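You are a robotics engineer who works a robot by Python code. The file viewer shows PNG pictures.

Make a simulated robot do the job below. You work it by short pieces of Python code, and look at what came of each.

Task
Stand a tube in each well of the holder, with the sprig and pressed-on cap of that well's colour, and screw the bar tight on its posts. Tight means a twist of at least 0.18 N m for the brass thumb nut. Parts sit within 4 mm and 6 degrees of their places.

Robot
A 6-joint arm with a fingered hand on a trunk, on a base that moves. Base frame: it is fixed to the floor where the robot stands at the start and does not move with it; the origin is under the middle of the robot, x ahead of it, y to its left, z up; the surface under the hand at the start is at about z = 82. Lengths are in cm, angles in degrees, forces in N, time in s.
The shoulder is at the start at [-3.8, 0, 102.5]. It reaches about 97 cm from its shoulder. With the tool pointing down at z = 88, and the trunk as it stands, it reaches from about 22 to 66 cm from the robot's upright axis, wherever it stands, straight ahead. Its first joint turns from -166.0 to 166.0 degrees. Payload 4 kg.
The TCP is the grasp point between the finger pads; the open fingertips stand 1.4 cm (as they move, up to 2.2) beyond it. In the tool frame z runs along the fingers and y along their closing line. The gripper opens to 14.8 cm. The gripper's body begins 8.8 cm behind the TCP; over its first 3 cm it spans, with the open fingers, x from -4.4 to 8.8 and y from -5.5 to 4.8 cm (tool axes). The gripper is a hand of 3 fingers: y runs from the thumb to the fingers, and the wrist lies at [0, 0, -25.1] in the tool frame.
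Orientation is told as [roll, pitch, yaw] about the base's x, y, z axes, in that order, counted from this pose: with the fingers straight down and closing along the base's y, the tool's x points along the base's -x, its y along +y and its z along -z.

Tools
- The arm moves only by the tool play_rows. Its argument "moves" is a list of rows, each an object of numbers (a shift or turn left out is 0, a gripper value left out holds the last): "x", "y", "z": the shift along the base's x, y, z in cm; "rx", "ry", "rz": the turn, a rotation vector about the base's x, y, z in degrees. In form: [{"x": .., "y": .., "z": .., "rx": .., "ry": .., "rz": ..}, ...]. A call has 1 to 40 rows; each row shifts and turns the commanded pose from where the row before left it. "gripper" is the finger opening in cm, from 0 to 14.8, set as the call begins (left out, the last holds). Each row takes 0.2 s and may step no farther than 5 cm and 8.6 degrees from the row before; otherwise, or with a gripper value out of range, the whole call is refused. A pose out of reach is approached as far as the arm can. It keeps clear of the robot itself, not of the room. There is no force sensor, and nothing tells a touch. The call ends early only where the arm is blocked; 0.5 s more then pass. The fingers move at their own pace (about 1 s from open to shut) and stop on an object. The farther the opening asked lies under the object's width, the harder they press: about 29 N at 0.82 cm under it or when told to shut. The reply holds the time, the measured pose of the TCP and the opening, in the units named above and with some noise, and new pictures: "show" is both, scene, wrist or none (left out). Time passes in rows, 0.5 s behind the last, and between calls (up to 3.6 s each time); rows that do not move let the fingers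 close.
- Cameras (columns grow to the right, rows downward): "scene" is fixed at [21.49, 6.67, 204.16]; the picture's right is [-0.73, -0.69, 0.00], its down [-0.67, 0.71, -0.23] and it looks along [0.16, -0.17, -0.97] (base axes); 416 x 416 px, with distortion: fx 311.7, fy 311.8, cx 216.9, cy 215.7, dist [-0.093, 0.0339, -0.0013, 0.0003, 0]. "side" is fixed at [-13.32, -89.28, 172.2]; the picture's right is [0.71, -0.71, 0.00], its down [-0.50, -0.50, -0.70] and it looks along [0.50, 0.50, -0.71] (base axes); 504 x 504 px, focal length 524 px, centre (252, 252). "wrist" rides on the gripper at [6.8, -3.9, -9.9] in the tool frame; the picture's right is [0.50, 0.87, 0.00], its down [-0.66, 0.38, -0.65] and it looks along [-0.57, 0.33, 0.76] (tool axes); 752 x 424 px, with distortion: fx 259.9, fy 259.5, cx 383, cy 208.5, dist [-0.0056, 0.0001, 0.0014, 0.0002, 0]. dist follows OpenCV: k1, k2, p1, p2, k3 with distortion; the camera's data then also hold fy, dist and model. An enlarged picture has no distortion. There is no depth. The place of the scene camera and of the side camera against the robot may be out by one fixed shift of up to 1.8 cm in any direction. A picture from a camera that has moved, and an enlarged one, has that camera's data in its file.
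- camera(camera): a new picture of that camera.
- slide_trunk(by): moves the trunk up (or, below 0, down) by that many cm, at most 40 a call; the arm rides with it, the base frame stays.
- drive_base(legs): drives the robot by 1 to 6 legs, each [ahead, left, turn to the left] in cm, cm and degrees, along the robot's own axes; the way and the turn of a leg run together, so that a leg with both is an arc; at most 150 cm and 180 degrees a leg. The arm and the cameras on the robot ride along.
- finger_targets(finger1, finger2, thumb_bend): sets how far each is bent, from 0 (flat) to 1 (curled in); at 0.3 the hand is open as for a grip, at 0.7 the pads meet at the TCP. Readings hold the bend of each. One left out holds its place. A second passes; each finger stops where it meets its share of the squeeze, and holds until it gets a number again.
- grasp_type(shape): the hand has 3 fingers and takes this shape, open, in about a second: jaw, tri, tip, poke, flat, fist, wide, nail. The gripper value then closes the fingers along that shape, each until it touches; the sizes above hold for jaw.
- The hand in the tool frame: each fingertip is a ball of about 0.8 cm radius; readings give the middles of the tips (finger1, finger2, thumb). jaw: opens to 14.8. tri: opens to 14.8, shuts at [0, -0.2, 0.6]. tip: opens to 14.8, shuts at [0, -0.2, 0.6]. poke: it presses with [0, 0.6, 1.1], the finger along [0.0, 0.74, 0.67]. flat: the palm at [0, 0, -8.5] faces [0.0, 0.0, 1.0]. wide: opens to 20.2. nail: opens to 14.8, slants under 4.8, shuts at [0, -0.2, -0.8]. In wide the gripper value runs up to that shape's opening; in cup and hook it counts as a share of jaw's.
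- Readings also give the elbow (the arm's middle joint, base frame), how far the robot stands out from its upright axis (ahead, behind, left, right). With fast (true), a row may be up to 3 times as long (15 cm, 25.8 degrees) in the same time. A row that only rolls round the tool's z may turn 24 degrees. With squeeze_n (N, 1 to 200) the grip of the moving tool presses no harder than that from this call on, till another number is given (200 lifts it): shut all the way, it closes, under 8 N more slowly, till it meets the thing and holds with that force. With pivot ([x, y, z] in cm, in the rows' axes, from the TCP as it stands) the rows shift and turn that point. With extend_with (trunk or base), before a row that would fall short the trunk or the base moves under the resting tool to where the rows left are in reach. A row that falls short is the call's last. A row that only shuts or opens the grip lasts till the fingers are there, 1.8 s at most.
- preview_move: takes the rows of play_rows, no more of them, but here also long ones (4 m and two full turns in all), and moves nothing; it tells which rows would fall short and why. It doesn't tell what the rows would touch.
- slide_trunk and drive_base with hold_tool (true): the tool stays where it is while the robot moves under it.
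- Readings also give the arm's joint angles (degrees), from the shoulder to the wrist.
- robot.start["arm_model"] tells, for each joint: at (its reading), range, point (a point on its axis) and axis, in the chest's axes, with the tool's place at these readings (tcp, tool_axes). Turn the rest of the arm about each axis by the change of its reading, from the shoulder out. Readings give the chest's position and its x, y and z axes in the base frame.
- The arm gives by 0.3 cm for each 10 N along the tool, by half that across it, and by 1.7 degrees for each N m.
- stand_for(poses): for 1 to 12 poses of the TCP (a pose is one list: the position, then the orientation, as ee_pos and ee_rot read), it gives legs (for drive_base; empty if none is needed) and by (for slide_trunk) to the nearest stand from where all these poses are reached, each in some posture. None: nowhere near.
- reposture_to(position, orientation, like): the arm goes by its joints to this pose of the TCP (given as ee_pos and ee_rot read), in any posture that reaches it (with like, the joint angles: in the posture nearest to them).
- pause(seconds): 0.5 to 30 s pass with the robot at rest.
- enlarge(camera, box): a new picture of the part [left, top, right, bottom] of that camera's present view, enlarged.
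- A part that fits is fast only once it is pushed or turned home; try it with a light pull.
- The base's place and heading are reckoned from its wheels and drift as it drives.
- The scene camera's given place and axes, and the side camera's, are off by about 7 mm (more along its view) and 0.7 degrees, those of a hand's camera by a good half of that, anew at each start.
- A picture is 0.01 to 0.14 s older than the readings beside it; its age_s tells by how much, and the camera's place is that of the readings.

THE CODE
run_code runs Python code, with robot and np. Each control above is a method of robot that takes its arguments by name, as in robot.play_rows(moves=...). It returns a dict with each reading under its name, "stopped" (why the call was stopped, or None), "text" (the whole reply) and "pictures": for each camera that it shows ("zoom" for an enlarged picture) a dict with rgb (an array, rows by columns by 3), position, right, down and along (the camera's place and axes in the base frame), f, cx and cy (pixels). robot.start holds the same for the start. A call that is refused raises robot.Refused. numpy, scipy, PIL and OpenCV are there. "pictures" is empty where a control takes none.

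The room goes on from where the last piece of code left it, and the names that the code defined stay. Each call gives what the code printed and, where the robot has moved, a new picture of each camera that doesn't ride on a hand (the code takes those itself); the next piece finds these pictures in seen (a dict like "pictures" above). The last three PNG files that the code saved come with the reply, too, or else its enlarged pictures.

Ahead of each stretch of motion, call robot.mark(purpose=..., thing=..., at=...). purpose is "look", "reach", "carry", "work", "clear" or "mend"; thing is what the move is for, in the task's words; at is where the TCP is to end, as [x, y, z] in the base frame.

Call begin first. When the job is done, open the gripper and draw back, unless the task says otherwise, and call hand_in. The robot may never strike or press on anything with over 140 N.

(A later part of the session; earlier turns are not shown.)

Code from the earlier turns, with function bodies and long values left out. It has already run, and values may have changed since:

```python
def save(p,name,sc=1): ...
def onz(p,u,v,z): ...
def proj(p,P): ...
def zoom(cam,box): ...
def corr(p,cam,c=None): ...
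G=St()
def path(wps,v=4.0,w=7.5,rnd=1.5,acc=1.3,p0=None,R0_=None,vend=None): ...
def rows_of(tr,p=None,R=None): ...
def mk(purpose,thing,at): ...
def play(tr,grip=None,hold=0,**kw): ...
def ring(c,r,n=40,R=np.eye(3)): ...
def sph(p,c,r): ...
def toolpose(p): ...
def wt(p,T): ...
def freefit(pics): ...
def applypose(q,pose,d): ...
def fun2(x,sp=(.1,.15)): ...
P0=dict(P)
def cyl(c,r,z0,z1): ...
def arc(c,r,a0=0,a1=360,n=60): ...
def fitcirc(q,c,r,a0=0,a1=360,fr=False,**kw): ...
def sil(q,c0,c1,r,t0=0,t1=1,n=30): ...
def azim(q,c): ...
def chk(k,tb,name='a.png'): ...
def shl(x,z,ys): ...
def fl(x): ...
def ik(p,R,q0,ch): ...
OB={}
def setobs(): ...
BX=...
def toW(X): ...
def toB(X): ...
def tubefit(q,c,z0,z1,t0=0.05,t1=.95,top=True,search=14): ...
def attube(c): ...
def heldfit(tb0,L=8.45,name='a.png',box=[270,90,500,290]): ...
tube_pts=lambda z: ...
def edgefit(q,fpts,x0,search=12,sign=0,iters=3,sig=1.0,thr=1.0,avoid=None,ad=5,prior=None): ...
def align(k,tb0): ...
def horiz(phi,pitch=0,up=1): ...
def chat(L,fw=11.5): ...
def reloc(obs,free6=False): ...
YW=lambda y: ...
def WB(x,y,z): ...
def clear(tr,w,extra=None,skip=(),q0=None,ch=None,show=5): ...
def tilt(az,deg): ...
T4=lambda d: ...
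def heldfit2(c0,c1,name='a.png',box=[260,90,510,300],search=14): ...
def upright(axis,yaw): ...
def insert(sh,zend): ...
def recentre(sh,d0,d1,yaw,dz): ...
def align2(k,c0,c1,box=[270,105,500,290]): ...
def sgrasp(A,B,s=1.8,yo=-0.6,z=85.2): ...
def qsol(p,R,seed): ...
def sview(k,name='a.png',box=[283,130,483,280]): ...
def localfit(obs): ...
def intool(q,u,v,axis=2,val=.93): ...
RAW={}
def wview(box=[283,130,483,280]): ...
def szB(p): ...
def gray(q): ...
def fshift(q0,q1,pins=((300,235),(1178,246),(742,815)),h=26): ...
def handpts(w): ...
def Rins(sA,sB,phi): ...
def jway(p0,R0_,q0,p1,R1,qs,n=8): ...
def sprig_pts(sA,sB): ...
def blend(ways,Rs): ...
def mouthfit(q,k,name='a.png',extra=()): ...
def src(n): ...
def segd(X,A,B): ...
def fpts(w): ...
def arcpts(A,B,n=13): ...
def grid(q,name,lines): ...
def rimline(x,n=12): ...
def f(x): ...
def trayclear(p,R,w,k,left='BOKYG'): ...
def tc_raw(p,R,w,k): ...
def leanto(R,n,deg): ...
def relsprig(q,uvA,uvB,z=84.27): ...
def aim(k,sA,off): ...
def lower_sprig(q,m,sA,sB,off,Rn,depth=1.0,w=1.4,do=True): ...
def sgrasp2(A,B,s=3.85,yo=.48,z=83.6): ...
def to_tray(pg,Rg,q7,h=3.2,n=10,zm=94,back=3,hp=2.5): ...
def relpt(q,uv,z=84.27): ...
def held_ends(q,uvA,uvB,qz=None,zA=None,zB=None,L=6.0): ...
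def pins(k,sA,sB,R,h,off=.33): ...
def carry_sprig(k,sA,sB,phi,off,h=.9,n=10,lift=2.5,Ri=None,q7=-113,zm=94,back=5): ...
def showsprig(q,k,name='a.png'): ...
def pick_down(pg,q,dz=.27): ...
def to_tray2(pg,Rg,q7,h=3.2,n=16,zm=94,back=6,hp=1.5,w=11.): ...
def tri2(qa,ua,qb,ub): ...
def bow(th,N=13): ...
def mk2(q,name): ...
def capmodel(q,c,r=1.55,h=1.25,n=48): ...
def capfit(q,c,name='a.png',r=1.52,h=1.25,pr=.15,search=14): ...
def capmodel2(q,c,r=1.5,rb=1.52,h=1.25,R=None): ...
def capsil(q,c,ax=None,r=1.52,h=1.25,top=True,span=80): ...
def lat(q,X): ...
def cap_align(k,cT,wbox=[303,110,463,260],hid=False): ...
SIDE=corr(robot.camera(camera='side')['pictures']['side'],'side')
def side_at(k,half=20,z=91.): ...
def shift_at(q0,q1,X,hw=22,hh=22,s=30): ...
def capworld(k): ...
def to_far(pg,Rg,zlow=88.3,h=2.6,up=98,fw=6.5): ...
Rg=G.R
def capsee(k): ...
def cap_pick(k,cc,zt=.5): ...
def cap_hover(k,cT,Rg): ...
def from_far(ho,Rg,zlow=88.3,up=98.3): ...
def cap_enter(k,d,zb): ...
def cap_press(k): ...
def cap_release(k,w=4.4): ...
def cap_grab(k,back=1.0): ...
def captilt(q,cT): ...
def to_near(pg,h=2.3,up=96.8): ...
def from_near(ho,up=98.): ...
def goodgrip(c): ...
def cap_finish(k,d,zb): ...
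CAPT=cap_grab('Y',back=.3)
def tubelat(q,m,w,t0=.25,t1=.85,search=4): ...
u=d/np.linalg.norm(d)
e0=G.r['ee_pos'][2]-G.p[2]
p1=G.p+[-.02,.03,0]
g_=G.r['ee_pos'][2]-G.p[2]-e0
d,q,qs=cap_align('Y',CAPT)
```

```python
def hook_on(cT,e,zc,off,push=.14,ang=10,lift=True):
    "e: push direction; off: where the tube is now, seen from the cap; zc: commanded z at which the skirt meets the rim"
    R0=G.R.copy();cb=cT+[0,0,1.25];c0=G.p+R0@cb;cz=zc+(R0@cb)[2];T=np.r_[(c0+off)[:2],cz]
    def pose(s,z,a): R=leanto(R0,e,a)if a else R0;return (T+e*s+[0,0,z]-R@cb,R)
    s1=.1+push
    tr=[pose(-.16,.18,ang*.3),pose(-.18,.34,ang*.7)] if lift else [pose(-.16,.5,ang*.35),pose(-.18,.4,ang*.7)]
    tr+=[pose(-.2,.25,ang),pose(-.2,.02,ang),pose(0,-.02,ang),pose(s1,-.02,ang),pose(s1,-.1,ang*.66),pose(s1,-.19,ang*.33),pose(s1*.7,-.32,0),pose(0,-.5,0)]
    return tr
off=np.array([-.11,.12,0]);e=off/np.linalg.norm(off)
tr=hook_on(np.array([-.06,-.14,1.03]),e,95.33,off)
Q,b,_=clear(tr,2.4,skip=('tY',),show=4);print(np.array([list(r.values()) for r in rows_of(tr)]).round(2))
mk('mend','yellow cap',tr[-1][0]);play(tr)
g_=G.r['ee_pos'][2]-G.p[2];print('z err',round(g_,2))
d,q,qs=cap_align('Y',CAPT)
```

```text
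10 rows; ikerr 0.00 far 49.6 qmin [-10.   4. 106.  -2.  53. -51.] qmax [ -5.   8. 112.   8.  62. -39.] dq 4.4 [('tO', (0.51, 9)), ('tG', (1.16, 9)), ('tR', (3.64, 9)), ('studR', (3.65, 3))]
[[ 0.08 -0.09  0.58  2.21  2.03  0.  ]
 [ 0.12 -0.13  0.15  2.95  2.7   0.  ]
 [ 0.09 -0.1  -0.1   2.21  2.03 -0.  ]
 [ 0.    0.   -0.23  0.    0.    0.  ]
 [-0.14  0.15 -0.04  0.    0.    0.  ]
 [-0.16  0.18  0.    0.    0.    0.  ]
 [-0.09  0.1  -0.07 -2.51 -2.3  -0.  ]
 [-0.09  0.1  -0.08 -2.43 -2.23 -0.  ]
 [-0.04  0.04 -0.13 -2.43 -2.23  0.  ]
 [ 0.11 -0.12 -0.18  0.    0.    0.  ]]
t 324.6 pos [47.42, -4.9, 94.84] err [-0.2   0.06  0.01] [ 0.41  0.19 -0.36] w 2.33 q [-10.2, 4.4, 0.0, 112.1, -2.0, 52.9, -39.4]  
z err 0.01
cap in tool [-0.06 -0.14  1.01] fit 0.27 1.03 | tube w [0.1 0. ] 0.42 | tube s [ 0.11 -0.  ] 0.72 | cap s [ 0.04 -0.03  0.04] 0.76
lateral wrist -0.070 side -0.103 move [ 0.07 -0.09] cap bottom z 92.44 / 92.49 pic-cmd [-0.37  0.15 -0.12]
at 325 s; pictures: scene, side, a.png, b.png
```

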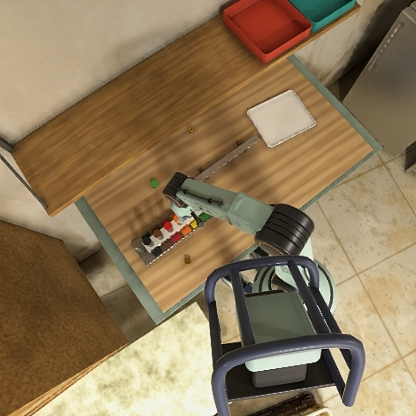

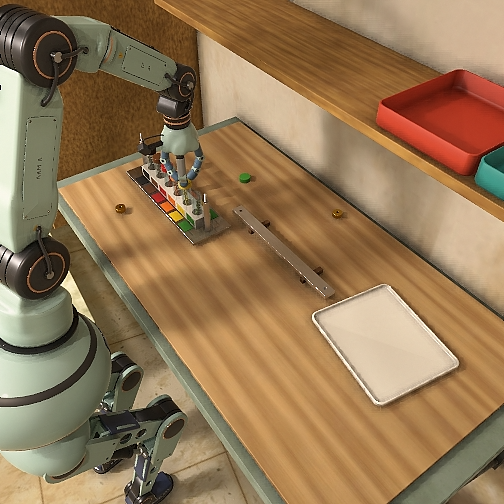

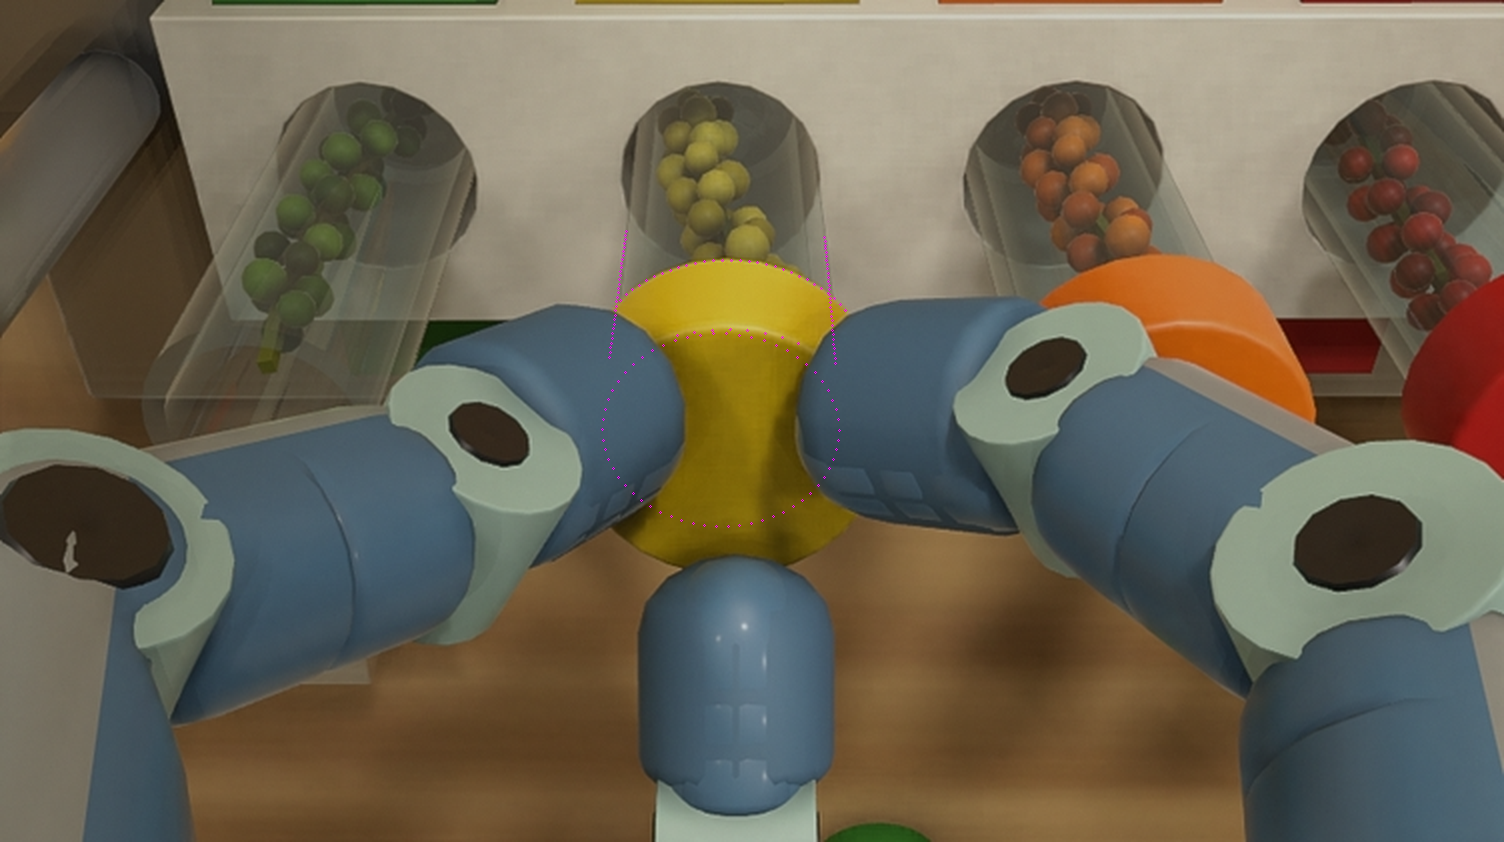

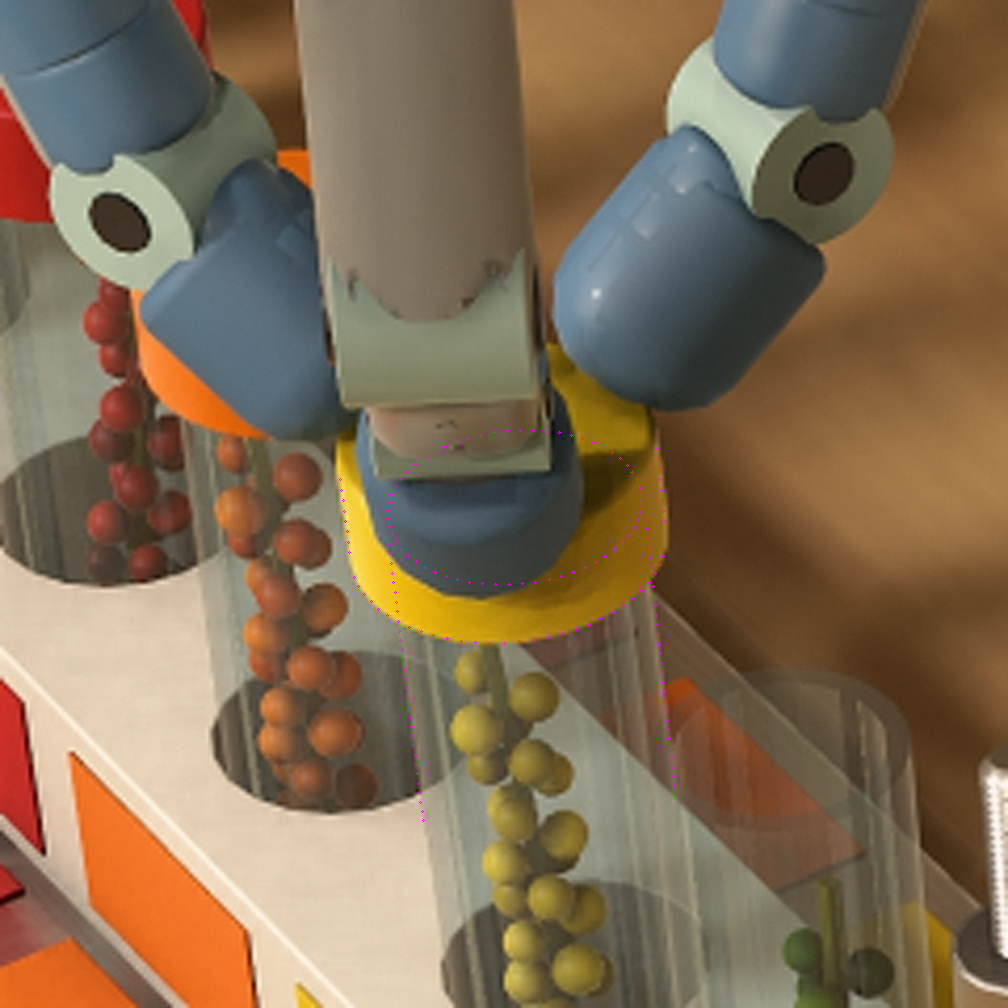

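```python
mk('work','yellow cap',G.p+[0.05,-.06,-1.3])
G.p=G.p+0
play([(G.p+[.04,-.05,-.08],G.R)])
a_,b_=cap_press('Y')
```

```text
t 325.1 pos [47.4, -4.73, 94.79] err [-0.26  0.28  0.04] [ 0.41  0.19 -0.36] w 2.33 q [-10.0, 4.4, 0.0, 112.0, -1.9, 53.0, -39.6]  
t 326.4 pos [47.44, -5.06, 94.41] err [-0.22 -0.05  0.96] [ 0.3  -0.11 -0.56] w 2.37 q [-10.0, 4.9, 0.0, 112.1, -2.1, 52.3, -39.5]  
press give 0.92 tcp z 94.41
t 327.3 pos [47.41, -4.86, 94.73] err [-0.25  0.15  0.08] [ 0.14  0.02 -0.46] w 2.32 q [-10.0, 4.5, 0.0, 112.0, -2.0, 52.9, -39.5]  
sprig rose (np.float64(0.25), 0.96) cap rose (np.float64(0.24), 0.97)
at 327 s; pictures: scene, side, c.png
```

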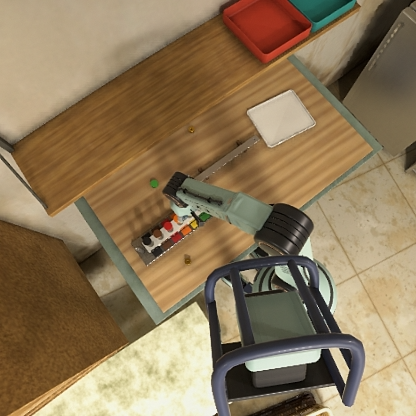

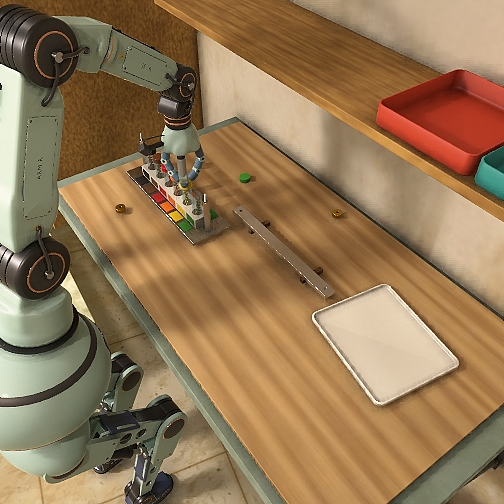

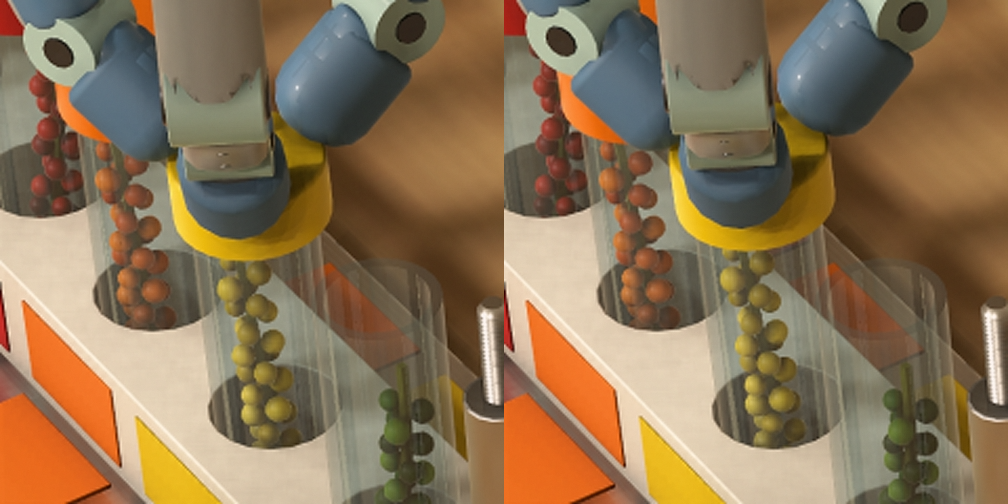

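```python
cap_release('Y',4.2)
pg=np.r_[toB(P0['cG'])[:2]+[.45,-.05],85.15]; tr=to_far(pg,Rg,up=97,zlow=87.6,h=2.3)
Q,best,e=clear(tr,4.2,show=8)
print(OB,BX)
```

```text
t 327.9 pos [47.22, -5.04, 94.48] err [-0.44 -0.03  0.33] [ 0.16 -0.13 -0.46] w 2.32 q [-9.9, 4.6, 0.0, 112.4, -2.0, 52.3, -39.7]  
t 329.2 pos [47.28, -4.93, 94.28] err [-0.38  0.08  0.13] [ 0.23 -0.19 -0.46] w 4.25 q [-9.9, 4.7, 0.0, 112.6, -2.0, 52.0, -39.7]  
12 rows; ikerr 0.00 far 64.3 qmin [-10.   4.  67.  -2.  53. -44.] qmax [ -7.  38. 112.  -1.  64. -40.] dq 7.6 [('tO', (0.4, 0)), ('tY', (0.81, 0)), ('tG', (0.89, 0)), ('cG', (1.41, 10)), ('shelf', (1.74, 11)), ('table', (2.65, 11)), ('tR', (3.86, 0)), ('base', (4.2, 6))]
{'tK': (np.float64(50.94793379989194), np.float64(12.205540928170564), 1.53, 93.3), 'postL': (np.float64(51.63749188022593), np.float64(16.57866173590533), 0.72, 93.6), 'studL': (np.float64(51.63749188022593), np.float64(16.57866173590533), 0.3, 95.7), 'postR': (np.float64(46.5388357772087), np.float64(-14.76803907858757), 0.72, 93.6), 'studR': (np.float64(46.5388357772087), np.float64(-14.76803907858757), 0.3, 95.7), 'cG': (np.float64(68.07060299895709), np.float64(-5.7238315073944435), 1.55, 84.6), 'nA': (np.float64(36.4015965384427), np.float64(7.428739614097258), 1.3, 84.85), 'nB': (np.float64(73.7407752731703), np.float64(-33.19904865083434), 1.3, 84.85), 'tB': (np.float64(50.200574241223286), np.float64(7.700044210997366), 1.53, 93.3), 'tR': (np.float64(49.45462145355392), np.float64(3.170934648362714), 1.53, 93.3), 'tO': (np.float64(48.73288410652867), np.float64(-1.340441456654184), 1.53, 93.3), 'tY': (np.float64(47.98651583421778), np.float64(-5.854436969567697), 1.53, 93.3), 'tG': (np.float64(47.20519347740295), np.float64(-10.36672753422958), 1.25, 93.0)} {'block':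 (array([49.08,  0.92, 87.34]), 2.2, 13.8, 87.35), 'base': (array([49.08,  0.92, 87.34]), 5.4, 17.9, 84.55), 'bar': (array([ 53.81, -31.77,  85.49]), 1.35, 17.6, 85.5), 'tray': (array([ 49.8, -63.6,   0. ]), 0, 0, 84.3)}
at 329 s; pictures: scene, side
```

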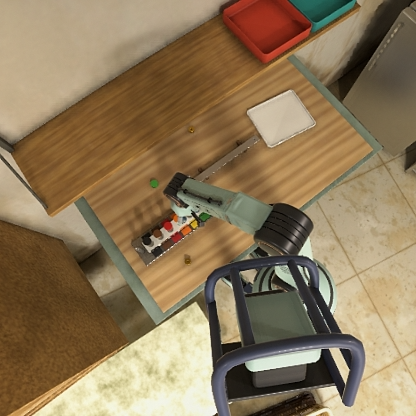

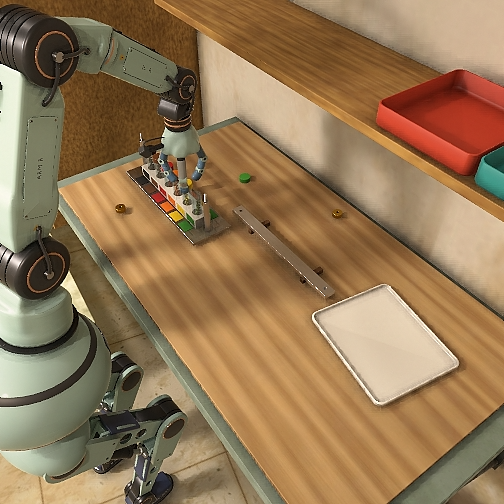

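```python
mk('reach','green cap',pg)
play(tr)
cc=capsee('G')
```

```text
t 332.1 pos [67.69, -4.67, 87.73] err [-0.22  0.14  0.28] [ 0.22 -0.05 -0.46] w 4.22 q [-6.6, 38.0, 0.0, 66.9, -1.0, 64.3, -43.8]  
cap [67.51 -4.82 84.75] 0.24 0.94
pic-cmd [-0.28  0.1   0.37] cap cmd [67.79 -4.92 84.38] in tool [ 0.01 -0.16  3.07]
at 332 s; pictures: scene, side, a.png
```

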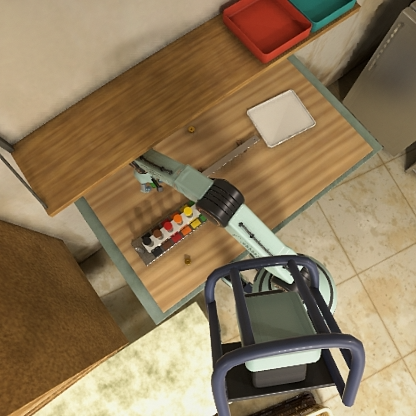

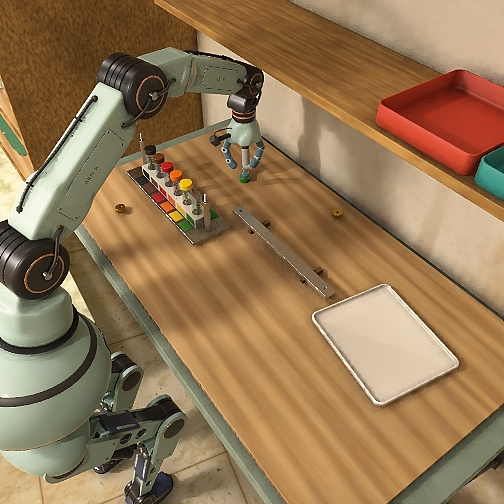

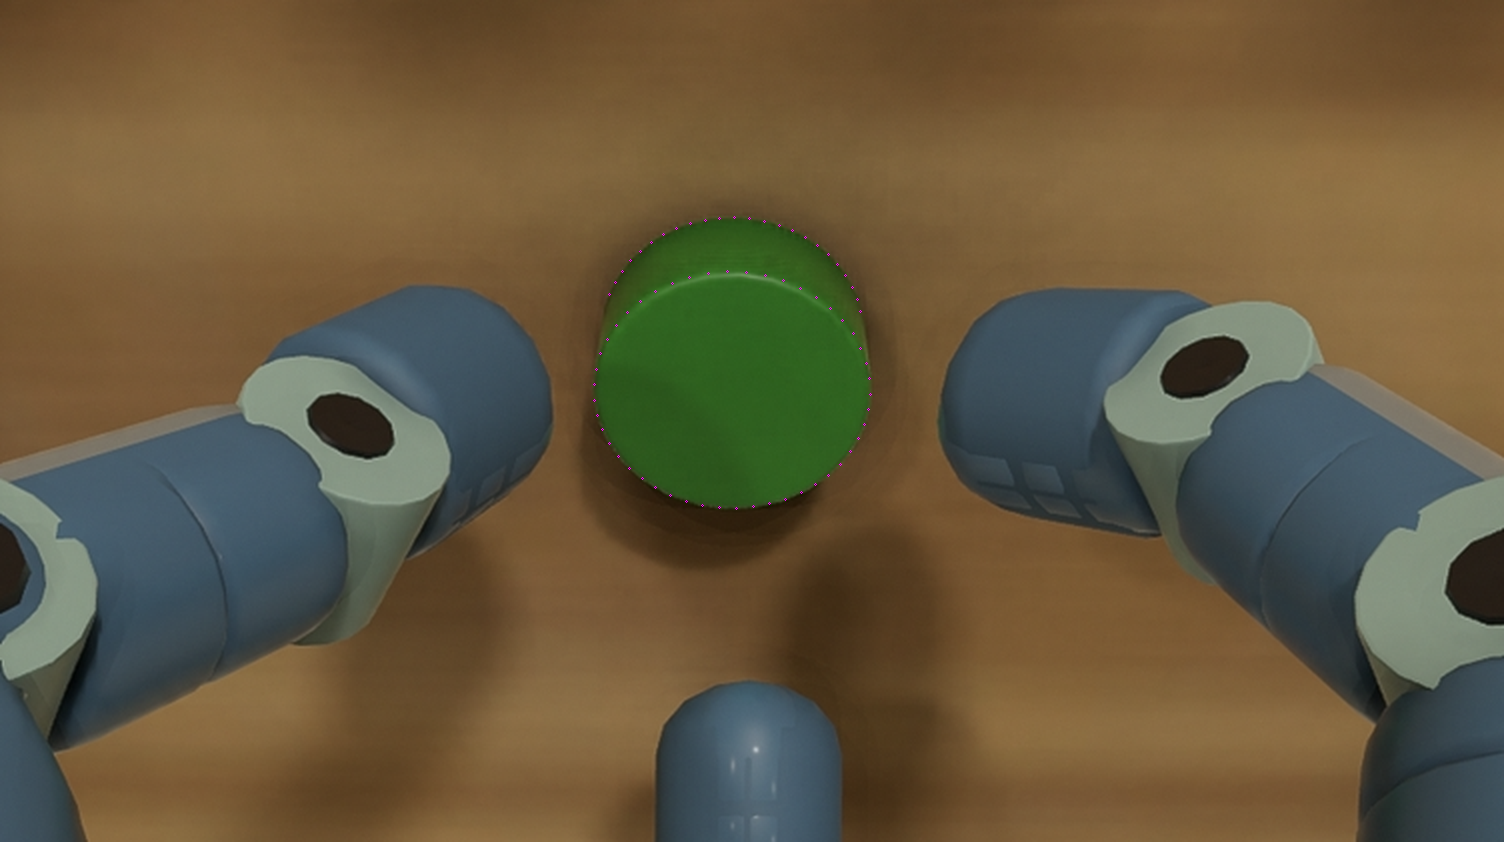

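```python
t=cap_pick('G',cc,zt=.62)
if np.hypot(t[0],t[1])<.3:
    CAPT=cap_grab('G');print(goodgrip(CAPT))
```

```text
t 333.2 pos [67.49, -4.76, 85.15] err [-0.3   0.16  0.15] [ 0.3  -0.11 -0.46] w 4.22 q [-6.5, 39.1, 0.0, 69.3, -1.0, 60.8, -43.8]  
cap [67.69 -4.88 84.65] 0.24 0.99
before closing, in tool [-0.13  0.12  0.52]
t 334.3 pos [67.4, -4.77, 85.13] err [-0.39  0.15  0.13] [ 0.23 -0.19 -0.46] w 2.71 q [-6.5, 39.0, 0.0, 69.3, -1.0, 60.8, -43.8]  
[[1.77, 0.98, 0.48], [-1.76, 1.09, 0.48], [0.05, -1.83, 0.5]]
t 335.4 pos [66.43, -4.83, 87.69] err [-0.38 -0.08 -0.01] [ 0.23 -0.19 -0.46] w 2.16 q [-6.8, 35.7, 0.0, 71.5, -1.1, 62.0, -43.5]  
held [0.12 0.04 0.33] 0.41 0.41
False
at 336 s; pictures: scene, side, b.png, c.png
```

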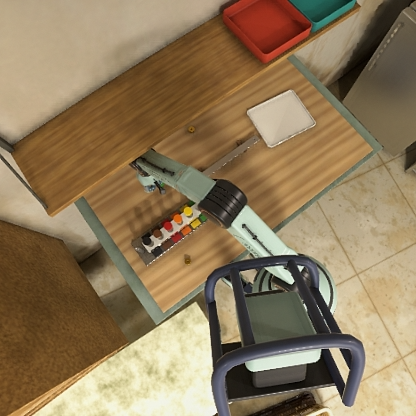

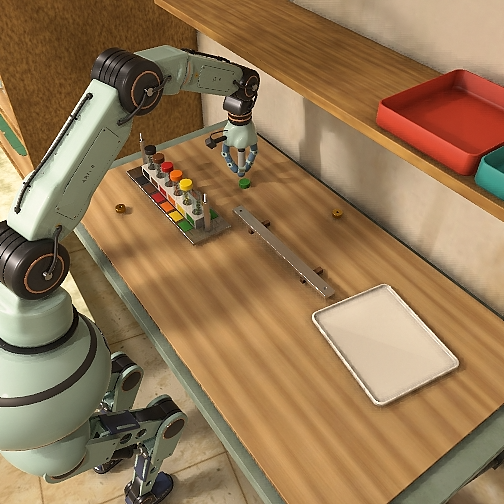

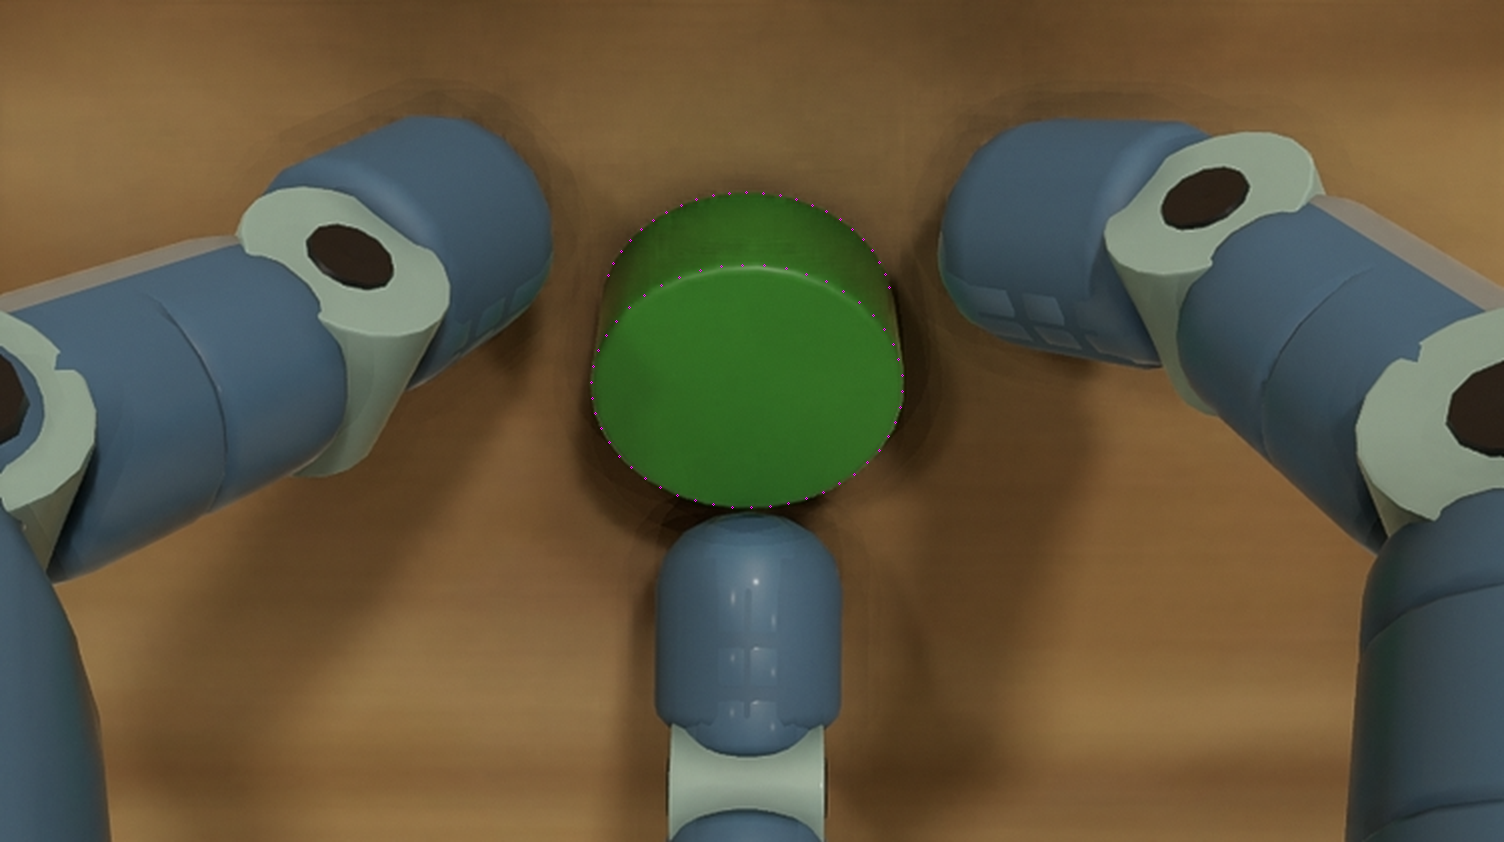

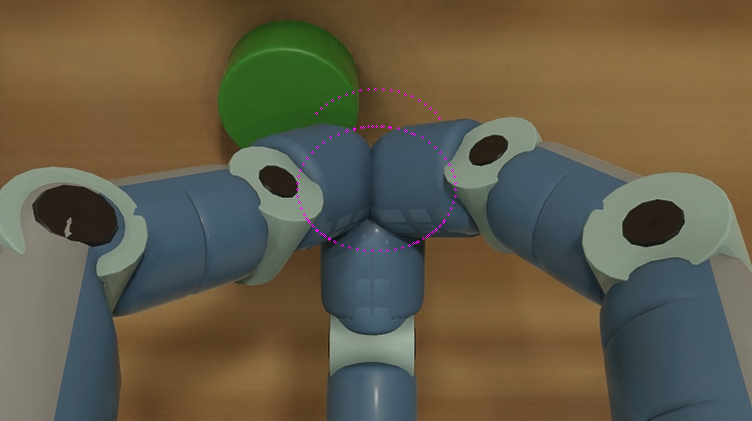

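```python
q=wview([283,100,483,250]);a,B=toolpose(RAW[id(q)])
c0=onz(q,(293*200/752+283-283)*1,0,84.6) if False else None
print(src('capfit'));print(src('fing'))
for p,R,r in G.log[-140:]:
    if r['ee_pos'][2]<88.5: print(round(r.get('time',r.get('t',0)),1),p.round(2),r['ee_pos'],r.get('gripper',r.get('opening')),r['fingertips'])
print(G.r.keys())
u,v=proj(SIDE,np.r_[P0['cG'][:2],84.5]);z=zoom('side',[u-25,v-30,u+25,v+20]);save(z['rgb'],'b.png',1);save(q['rgb'],'a.png',1)
```

```text
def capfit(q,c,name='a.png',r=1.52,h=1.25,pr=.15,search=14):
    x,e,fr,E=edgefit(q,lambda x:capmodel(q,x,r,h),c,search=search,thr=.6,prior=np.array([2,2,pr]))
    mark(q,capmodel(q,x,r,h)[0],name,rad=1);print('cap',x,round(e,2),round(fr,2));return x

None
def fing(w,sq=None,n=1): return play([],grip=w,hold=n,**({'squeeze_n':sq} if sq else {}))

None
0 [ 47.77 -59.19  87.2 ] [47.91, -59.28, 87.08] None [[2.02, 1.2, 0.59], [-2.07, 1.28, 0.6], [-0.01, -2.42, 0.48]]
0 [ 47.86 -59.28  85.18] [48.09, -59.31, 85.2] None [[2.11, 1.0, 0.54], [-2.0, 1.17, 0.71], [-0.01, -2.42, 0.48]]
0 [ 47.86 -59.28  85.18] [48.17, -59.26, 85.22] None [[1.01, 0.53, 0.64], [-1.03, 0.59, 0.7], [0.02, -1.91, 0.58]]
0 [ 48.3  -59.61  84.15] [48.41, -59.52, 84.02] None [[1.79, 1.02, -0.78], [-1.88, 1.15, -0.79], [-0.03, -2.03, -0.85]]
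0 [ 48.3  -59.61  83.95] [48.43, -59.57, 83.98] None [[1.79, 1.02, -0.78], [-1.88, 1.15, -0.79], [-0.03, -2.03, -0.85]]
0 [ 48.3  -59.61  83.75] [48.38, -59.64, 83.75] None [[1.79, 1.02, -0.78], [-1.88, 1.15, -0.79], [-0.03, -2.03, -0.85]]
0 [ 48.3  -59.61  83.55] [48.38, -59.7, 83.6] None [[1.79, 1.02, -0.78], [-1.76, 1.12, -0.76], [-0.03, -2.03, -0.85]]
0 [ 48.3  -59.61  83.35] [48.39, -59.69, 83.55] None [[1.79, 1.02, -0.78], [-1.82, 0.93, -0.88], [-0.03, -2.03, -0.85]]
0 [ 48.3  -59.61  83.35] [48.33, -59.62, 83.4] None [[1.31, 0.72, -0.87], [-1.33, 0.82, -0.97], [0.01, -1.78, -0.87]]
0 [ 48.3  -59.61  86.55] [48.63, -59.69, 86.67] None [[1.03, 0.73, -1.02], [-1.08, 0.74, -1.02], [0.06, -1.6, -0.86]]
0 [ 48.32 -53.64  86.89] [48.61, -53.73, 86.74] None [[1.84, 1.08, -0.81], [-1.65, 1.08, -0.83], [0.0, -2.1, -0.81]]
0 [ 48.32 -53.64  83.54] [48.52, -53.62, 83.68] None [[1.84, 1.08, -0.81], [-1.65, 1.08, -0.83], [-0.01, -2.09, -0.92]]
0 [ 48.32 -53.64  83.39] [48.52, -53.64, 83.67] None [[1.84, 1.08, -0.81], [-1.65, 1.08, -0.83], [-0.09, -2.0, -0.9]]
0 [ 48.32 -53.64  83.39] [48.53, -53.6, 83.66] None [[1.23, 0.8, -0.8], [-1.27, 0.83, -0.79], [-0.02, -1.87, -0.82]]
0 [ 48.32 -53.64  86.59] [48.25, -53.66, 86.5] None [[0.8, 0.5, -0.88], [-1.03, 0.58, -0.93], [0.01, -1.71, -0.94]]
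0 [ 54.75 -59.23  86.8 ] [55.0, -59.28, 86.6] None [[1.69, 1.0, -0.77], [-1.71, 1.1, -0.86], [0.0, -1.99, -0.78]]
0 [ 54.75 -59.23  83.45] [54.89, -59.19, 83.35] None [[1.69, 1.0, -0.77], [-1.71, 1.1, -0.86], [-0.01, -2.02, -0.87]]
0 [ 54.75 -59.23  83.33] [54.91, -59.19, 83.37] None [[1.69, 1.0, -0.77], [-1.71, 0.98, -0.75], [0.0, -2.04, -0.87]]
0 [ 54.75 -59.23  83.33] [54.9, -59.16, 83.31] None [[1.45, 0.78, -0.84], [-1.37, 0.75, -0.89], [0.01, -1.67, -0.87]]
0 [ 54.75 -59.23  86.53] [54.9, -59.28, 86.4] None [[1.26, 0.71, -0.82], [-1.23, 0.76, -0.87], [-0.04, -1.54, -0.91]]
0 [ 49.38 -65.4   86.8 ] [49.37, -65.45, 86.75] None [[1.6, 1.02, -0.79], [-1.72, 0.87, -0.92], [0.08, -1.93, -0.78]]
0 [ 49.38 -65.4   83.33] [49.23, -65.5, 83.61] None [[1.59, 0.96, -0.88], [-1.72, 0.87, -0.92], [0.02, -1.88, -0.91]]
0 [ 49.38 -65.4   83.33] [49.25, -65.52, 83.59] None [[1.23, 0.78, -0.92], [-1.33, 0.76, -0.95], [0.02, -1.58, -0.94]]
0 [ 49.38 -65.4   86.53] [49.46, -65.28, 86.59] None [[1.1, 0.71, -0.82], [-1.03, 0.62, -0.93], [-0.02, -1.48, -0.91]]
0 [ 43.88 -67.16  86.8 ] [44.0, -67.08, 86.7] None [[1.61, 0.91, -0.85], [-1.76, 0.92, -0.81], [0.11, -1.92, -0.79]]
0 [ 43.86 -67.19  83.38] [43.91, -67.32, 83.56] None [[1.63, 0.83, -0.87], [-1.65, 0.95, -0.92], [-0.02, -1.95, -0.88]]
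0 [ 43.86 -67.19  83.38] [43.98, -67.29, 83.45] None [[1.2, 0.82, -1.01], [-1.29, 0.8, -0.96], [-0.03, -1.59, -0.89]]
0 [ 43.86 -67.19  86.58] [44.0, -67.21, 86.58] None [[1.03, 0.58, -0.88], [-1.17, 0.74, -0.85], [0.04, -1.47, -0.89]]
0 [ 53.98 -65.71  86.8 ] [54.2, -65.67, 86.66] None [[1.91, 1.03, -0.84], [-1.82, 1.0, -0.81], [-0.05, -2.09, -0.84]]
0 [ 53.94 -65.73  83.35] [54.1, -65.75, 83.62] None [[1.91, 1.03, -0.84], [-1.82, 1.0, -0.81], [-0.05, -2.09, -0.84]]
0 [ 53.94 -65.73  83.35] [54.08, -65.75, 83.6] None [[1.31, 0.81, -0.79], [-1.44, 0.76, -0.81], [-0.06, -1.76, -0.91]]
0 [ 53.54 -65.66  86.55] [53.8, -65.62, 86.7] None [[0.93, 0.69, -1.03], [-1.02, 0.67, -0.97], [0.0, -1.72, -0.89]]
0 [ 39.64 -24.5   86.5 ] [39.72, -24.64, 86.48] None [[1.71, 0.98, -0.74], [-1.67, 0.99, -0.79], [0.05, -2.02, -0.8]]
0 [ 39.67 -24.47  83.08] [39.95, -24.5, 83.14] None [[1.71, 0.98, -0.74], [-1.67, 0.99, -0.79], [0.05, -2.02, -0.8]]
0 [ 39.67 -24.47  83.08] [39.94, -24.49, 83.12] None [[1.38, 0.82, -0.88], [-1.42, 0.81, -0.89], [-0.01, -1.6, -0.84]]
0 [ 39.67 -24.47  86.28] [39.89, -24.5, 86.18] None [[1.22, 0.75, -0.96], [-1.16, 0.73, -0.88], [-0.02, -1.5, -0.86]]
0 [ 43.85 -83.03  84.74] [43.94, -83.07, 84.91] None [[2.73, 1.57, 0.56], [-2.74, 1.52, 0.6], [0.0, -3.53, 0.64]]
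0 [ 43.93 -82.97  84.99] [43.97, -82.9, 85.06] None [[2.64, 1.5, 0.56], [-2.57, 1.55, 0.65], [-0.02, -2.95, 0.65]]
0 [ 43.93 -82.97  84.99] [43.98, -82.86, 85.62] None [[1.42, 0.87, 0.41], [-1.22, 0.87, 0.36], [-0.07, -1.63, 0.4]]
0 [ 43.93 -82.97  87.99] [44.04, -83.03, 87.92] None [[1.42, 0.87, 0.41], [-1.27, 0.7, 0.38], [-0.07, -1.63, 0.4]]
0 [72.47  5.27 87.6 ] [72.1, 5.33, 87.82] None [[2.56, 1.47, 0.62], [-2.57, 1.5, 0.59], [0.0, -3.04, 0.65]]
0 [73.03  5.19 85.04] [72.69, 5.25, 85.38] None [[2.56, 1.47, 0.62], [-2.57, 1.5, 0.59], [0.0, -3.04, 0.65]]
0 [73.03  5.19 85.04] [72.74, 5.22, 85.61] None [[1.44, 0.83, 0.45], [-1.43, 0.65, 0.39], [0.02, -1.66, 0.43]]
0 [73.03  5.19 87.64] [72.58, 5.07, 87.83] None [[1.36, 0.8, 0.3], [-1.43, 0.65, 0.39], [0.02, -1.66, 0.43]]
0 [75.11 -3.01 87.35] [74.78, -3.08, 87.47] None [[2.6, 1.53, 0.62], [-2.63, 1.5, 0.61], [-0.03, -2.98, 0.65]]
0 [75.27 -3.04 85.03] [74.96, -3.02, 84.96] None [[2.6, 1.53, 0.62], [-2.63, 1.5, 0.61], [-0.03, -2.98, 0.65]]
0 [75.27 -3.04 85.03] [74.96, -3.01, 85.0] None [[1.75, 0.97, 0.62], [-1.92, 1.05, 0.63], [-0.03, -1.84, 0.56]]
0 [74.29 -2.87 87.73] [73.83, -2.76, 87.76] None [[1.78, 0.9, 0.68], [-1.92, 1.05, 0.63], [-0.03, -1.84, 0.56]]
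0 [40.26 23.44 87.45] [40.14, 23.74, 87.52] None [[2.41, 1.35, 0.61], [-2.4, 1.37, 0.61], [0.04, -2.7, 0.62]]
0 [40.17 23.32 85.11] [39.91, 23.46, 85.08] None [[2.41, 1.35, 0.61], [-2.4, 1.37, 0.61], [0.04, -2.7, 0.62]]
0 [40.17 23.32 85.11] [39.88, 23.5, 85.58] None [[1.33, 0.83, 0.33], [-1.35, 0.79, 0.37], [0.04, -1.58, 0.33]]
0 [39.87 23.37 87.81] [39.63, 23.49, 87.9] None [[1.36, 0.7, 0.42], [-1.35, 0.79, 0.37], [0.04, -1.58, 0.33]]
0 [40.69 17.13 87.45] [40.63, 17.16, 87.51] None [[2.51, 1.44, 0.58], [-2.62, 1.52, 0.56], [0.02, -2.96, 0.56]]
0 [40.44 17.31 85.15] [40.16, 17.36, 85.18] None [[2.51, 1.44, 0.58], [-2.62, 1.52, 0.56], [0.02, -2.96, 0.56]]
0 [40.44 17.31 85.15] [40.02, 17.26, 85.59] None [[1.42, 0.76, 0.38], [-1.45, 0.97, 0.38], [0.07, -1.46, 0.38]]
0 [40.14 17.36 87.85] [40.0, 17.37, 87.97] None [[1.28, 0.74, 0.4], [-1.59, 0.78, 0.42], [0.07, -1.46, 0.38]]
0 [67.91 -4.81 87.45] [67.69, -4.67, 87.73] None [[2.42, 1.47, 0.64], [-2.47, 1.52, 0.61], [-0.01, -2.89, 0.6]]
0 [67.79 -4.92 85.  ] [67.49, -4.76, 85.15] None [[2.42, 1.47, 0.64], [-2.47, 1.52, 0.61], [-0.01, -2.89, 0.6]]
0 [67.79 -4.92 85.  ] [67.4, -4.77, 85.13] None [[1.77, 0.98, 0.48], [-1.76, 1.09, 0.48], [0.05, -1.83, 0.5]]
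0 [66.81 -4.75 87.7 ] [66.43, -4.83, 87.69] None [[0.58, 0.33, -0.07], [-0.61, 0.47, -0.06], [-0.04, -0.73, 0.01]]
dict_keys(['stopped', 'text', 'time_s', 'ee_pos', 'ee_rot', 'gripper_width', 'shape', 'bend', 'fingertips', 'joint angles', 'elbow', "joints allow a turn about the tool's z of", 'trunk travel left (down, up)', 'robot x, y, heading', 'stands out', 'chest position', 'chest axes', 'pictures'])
at 336 s; pictures: b.png, a.png
```

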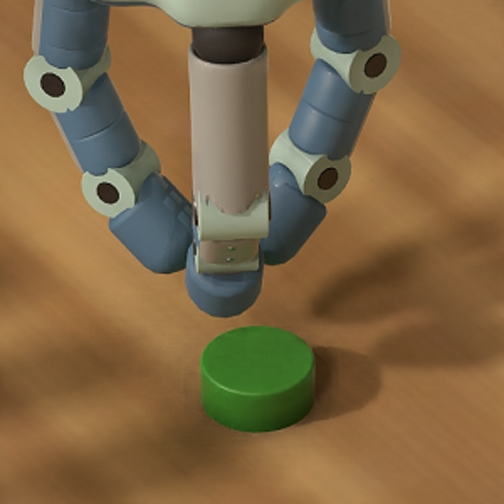

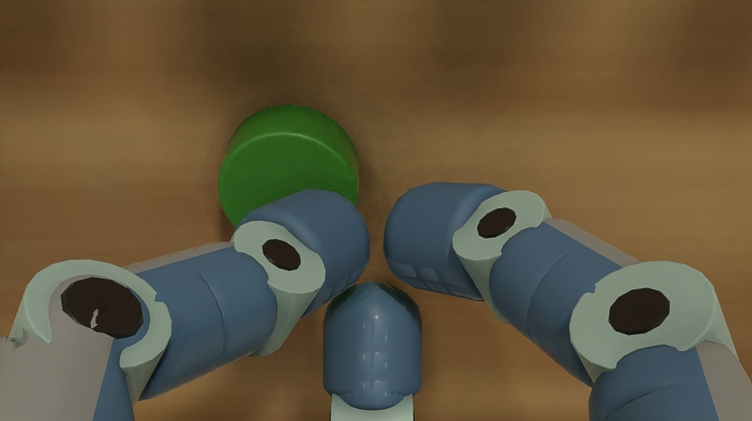

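```python
qs=szB(corr(z,'side'))
# first guess from the side picture: top centre at (258,360)
import inspect
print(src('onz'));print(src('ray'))
c0=onz(qs,(258,361),84.6) if len(inspect.signature(onz).parameters)==3 else onz(qs,258,361,84.6)
print(c0)
c=capfit(q,np.array(c0),r=1.505,pr=.3,search=30,name='a.png');c=capfit(q,c,r=1.505,pr=.3,search=8,name='a.png')
cc=c-a+G.p;print('pic-cmd',a-G.p,'cc',cc,'from tcp',cc-G.p)
```

```text
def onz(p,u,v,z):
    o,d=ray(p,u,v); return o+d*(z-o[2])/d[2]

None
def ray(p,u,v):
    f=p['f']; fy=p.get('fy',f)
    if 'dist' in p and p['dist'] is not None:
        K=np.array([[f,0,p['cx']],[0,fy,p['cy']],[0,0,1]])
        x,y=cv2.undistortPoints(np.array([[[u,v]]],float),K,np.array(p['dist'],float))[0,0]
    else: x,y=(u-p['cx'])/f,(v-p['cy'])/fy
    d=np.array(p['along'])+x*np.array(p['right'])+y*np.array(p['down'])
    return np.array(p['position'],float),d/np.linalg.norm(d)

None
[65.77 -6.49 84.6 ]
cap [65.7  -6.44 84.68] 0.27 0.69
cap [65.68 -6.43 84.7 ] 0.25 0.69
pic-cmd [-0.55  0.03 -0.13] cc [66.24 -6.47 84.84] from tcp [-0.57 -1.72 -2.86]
at 336 s; pictures: a.png
```

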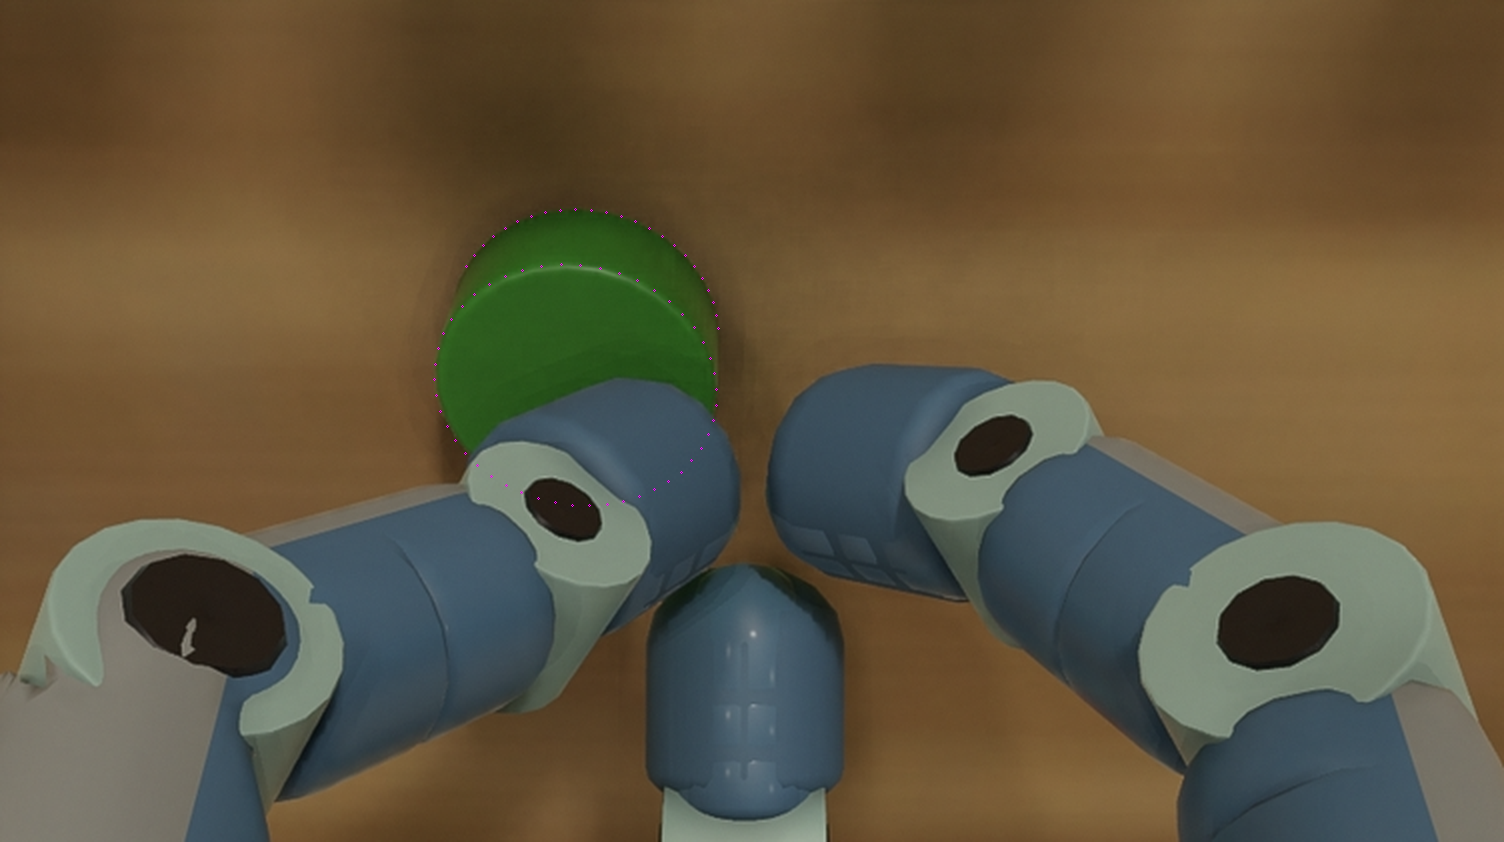

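```python
pg=np.r_[c[:2]+[.36,-.1],84.82]
mk('mend','green cap',pg)
tr=path([(pg+[0,0,2.4],None,.7),(pg+[0,0,1.2],None,.8),(pg,None,.6)],rnd=.4)
print(len(tr));play(tr,grip=4.4)
q0=wview();a,B=toolpose(RAW[id(q0)]);c2=capfit(q0,c,name='b.png',r=1.505,pr=.3);t=B.T@(c2-a);print('before closing, in tool',t,G.r['fingertips'])
```

```text
7
t 337.8 pos [65.79, -6.43, 84.75] err [-0.25  0.1  -0.07] [ 0.22 -0.05 -0.46] w 4.45 q [-5.0, 36.5, 0.0, 75.0, -0.8, 57.7, -45.3]  
cap [65.84 -6.61 84.56] 0.19 1.0
before closing, in tool [-0.01  0.03  0.21] [[2.6, 1.54, 0.55], [-2.63, 1.48, 0.58], [0.08, -3.03, 0.51]]
at 338 s; pictures: scene, side, b.png
```

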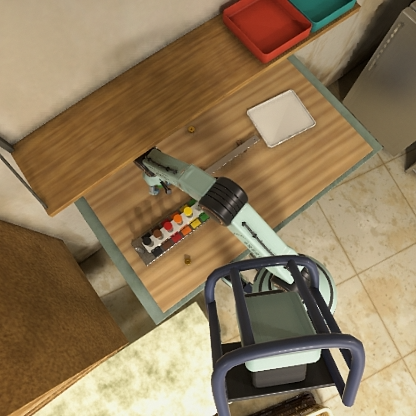

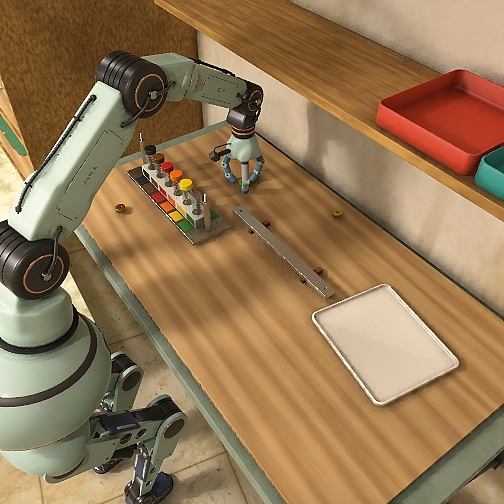

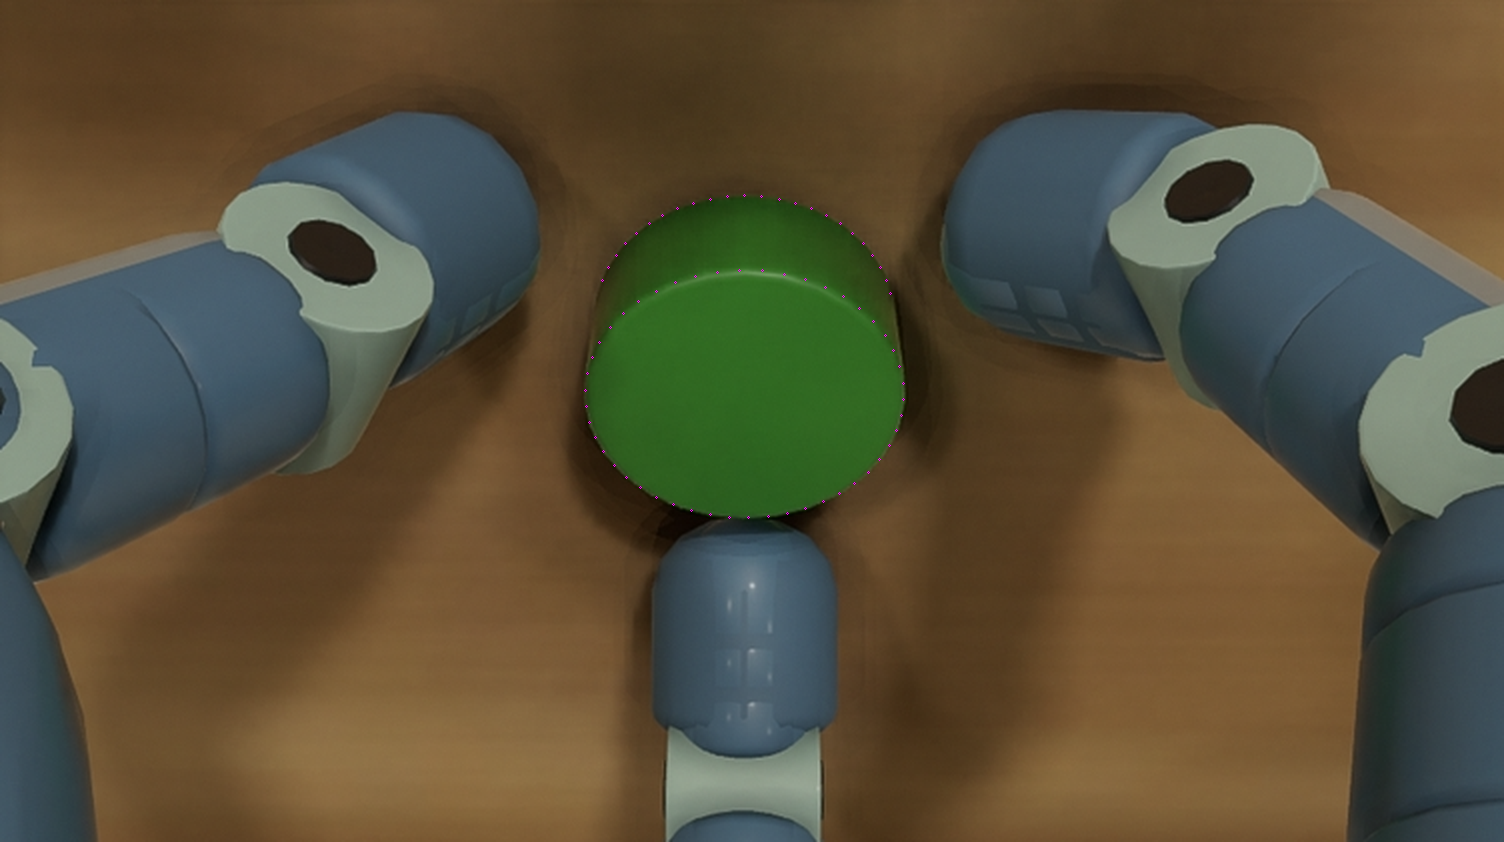

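```python
CAPT=cap_grab('G');print(goodgrip(CAPT),G.r['fingertips'])
```

```text
t 339.2 pos [65.78, -6.43, 84.77] err [-0.26  0.1  -0.05] [ 0.3  -0.11 -0.46] w 2.77 q [-5.0, 36.5, 0.0, 75.0, -0.8, 57.7, -45.3]  
[[1.7, 0.92, 0.54], [-1.75, 1.02, 0.54], [0.08, -2.37, 0.46]]
t 340.3 pos [64.95, -6.29, 87.54] err [-0.11  0.07  0.02] [ 0.23 -0.19 -0.46] w 2.77 q [-5.4, 33.0, 0.0, 76.6, -0.8, 59.4, -44.9]  
held [ 0.08 -0.22  0.18] 0.22 0.76
False [[1.7, 0.92, 0.54], [-1.75, 1.02, 0.54], [0.08, -2.37, 0.46]]
at 340 s; pictures: scene, side, c.png
```

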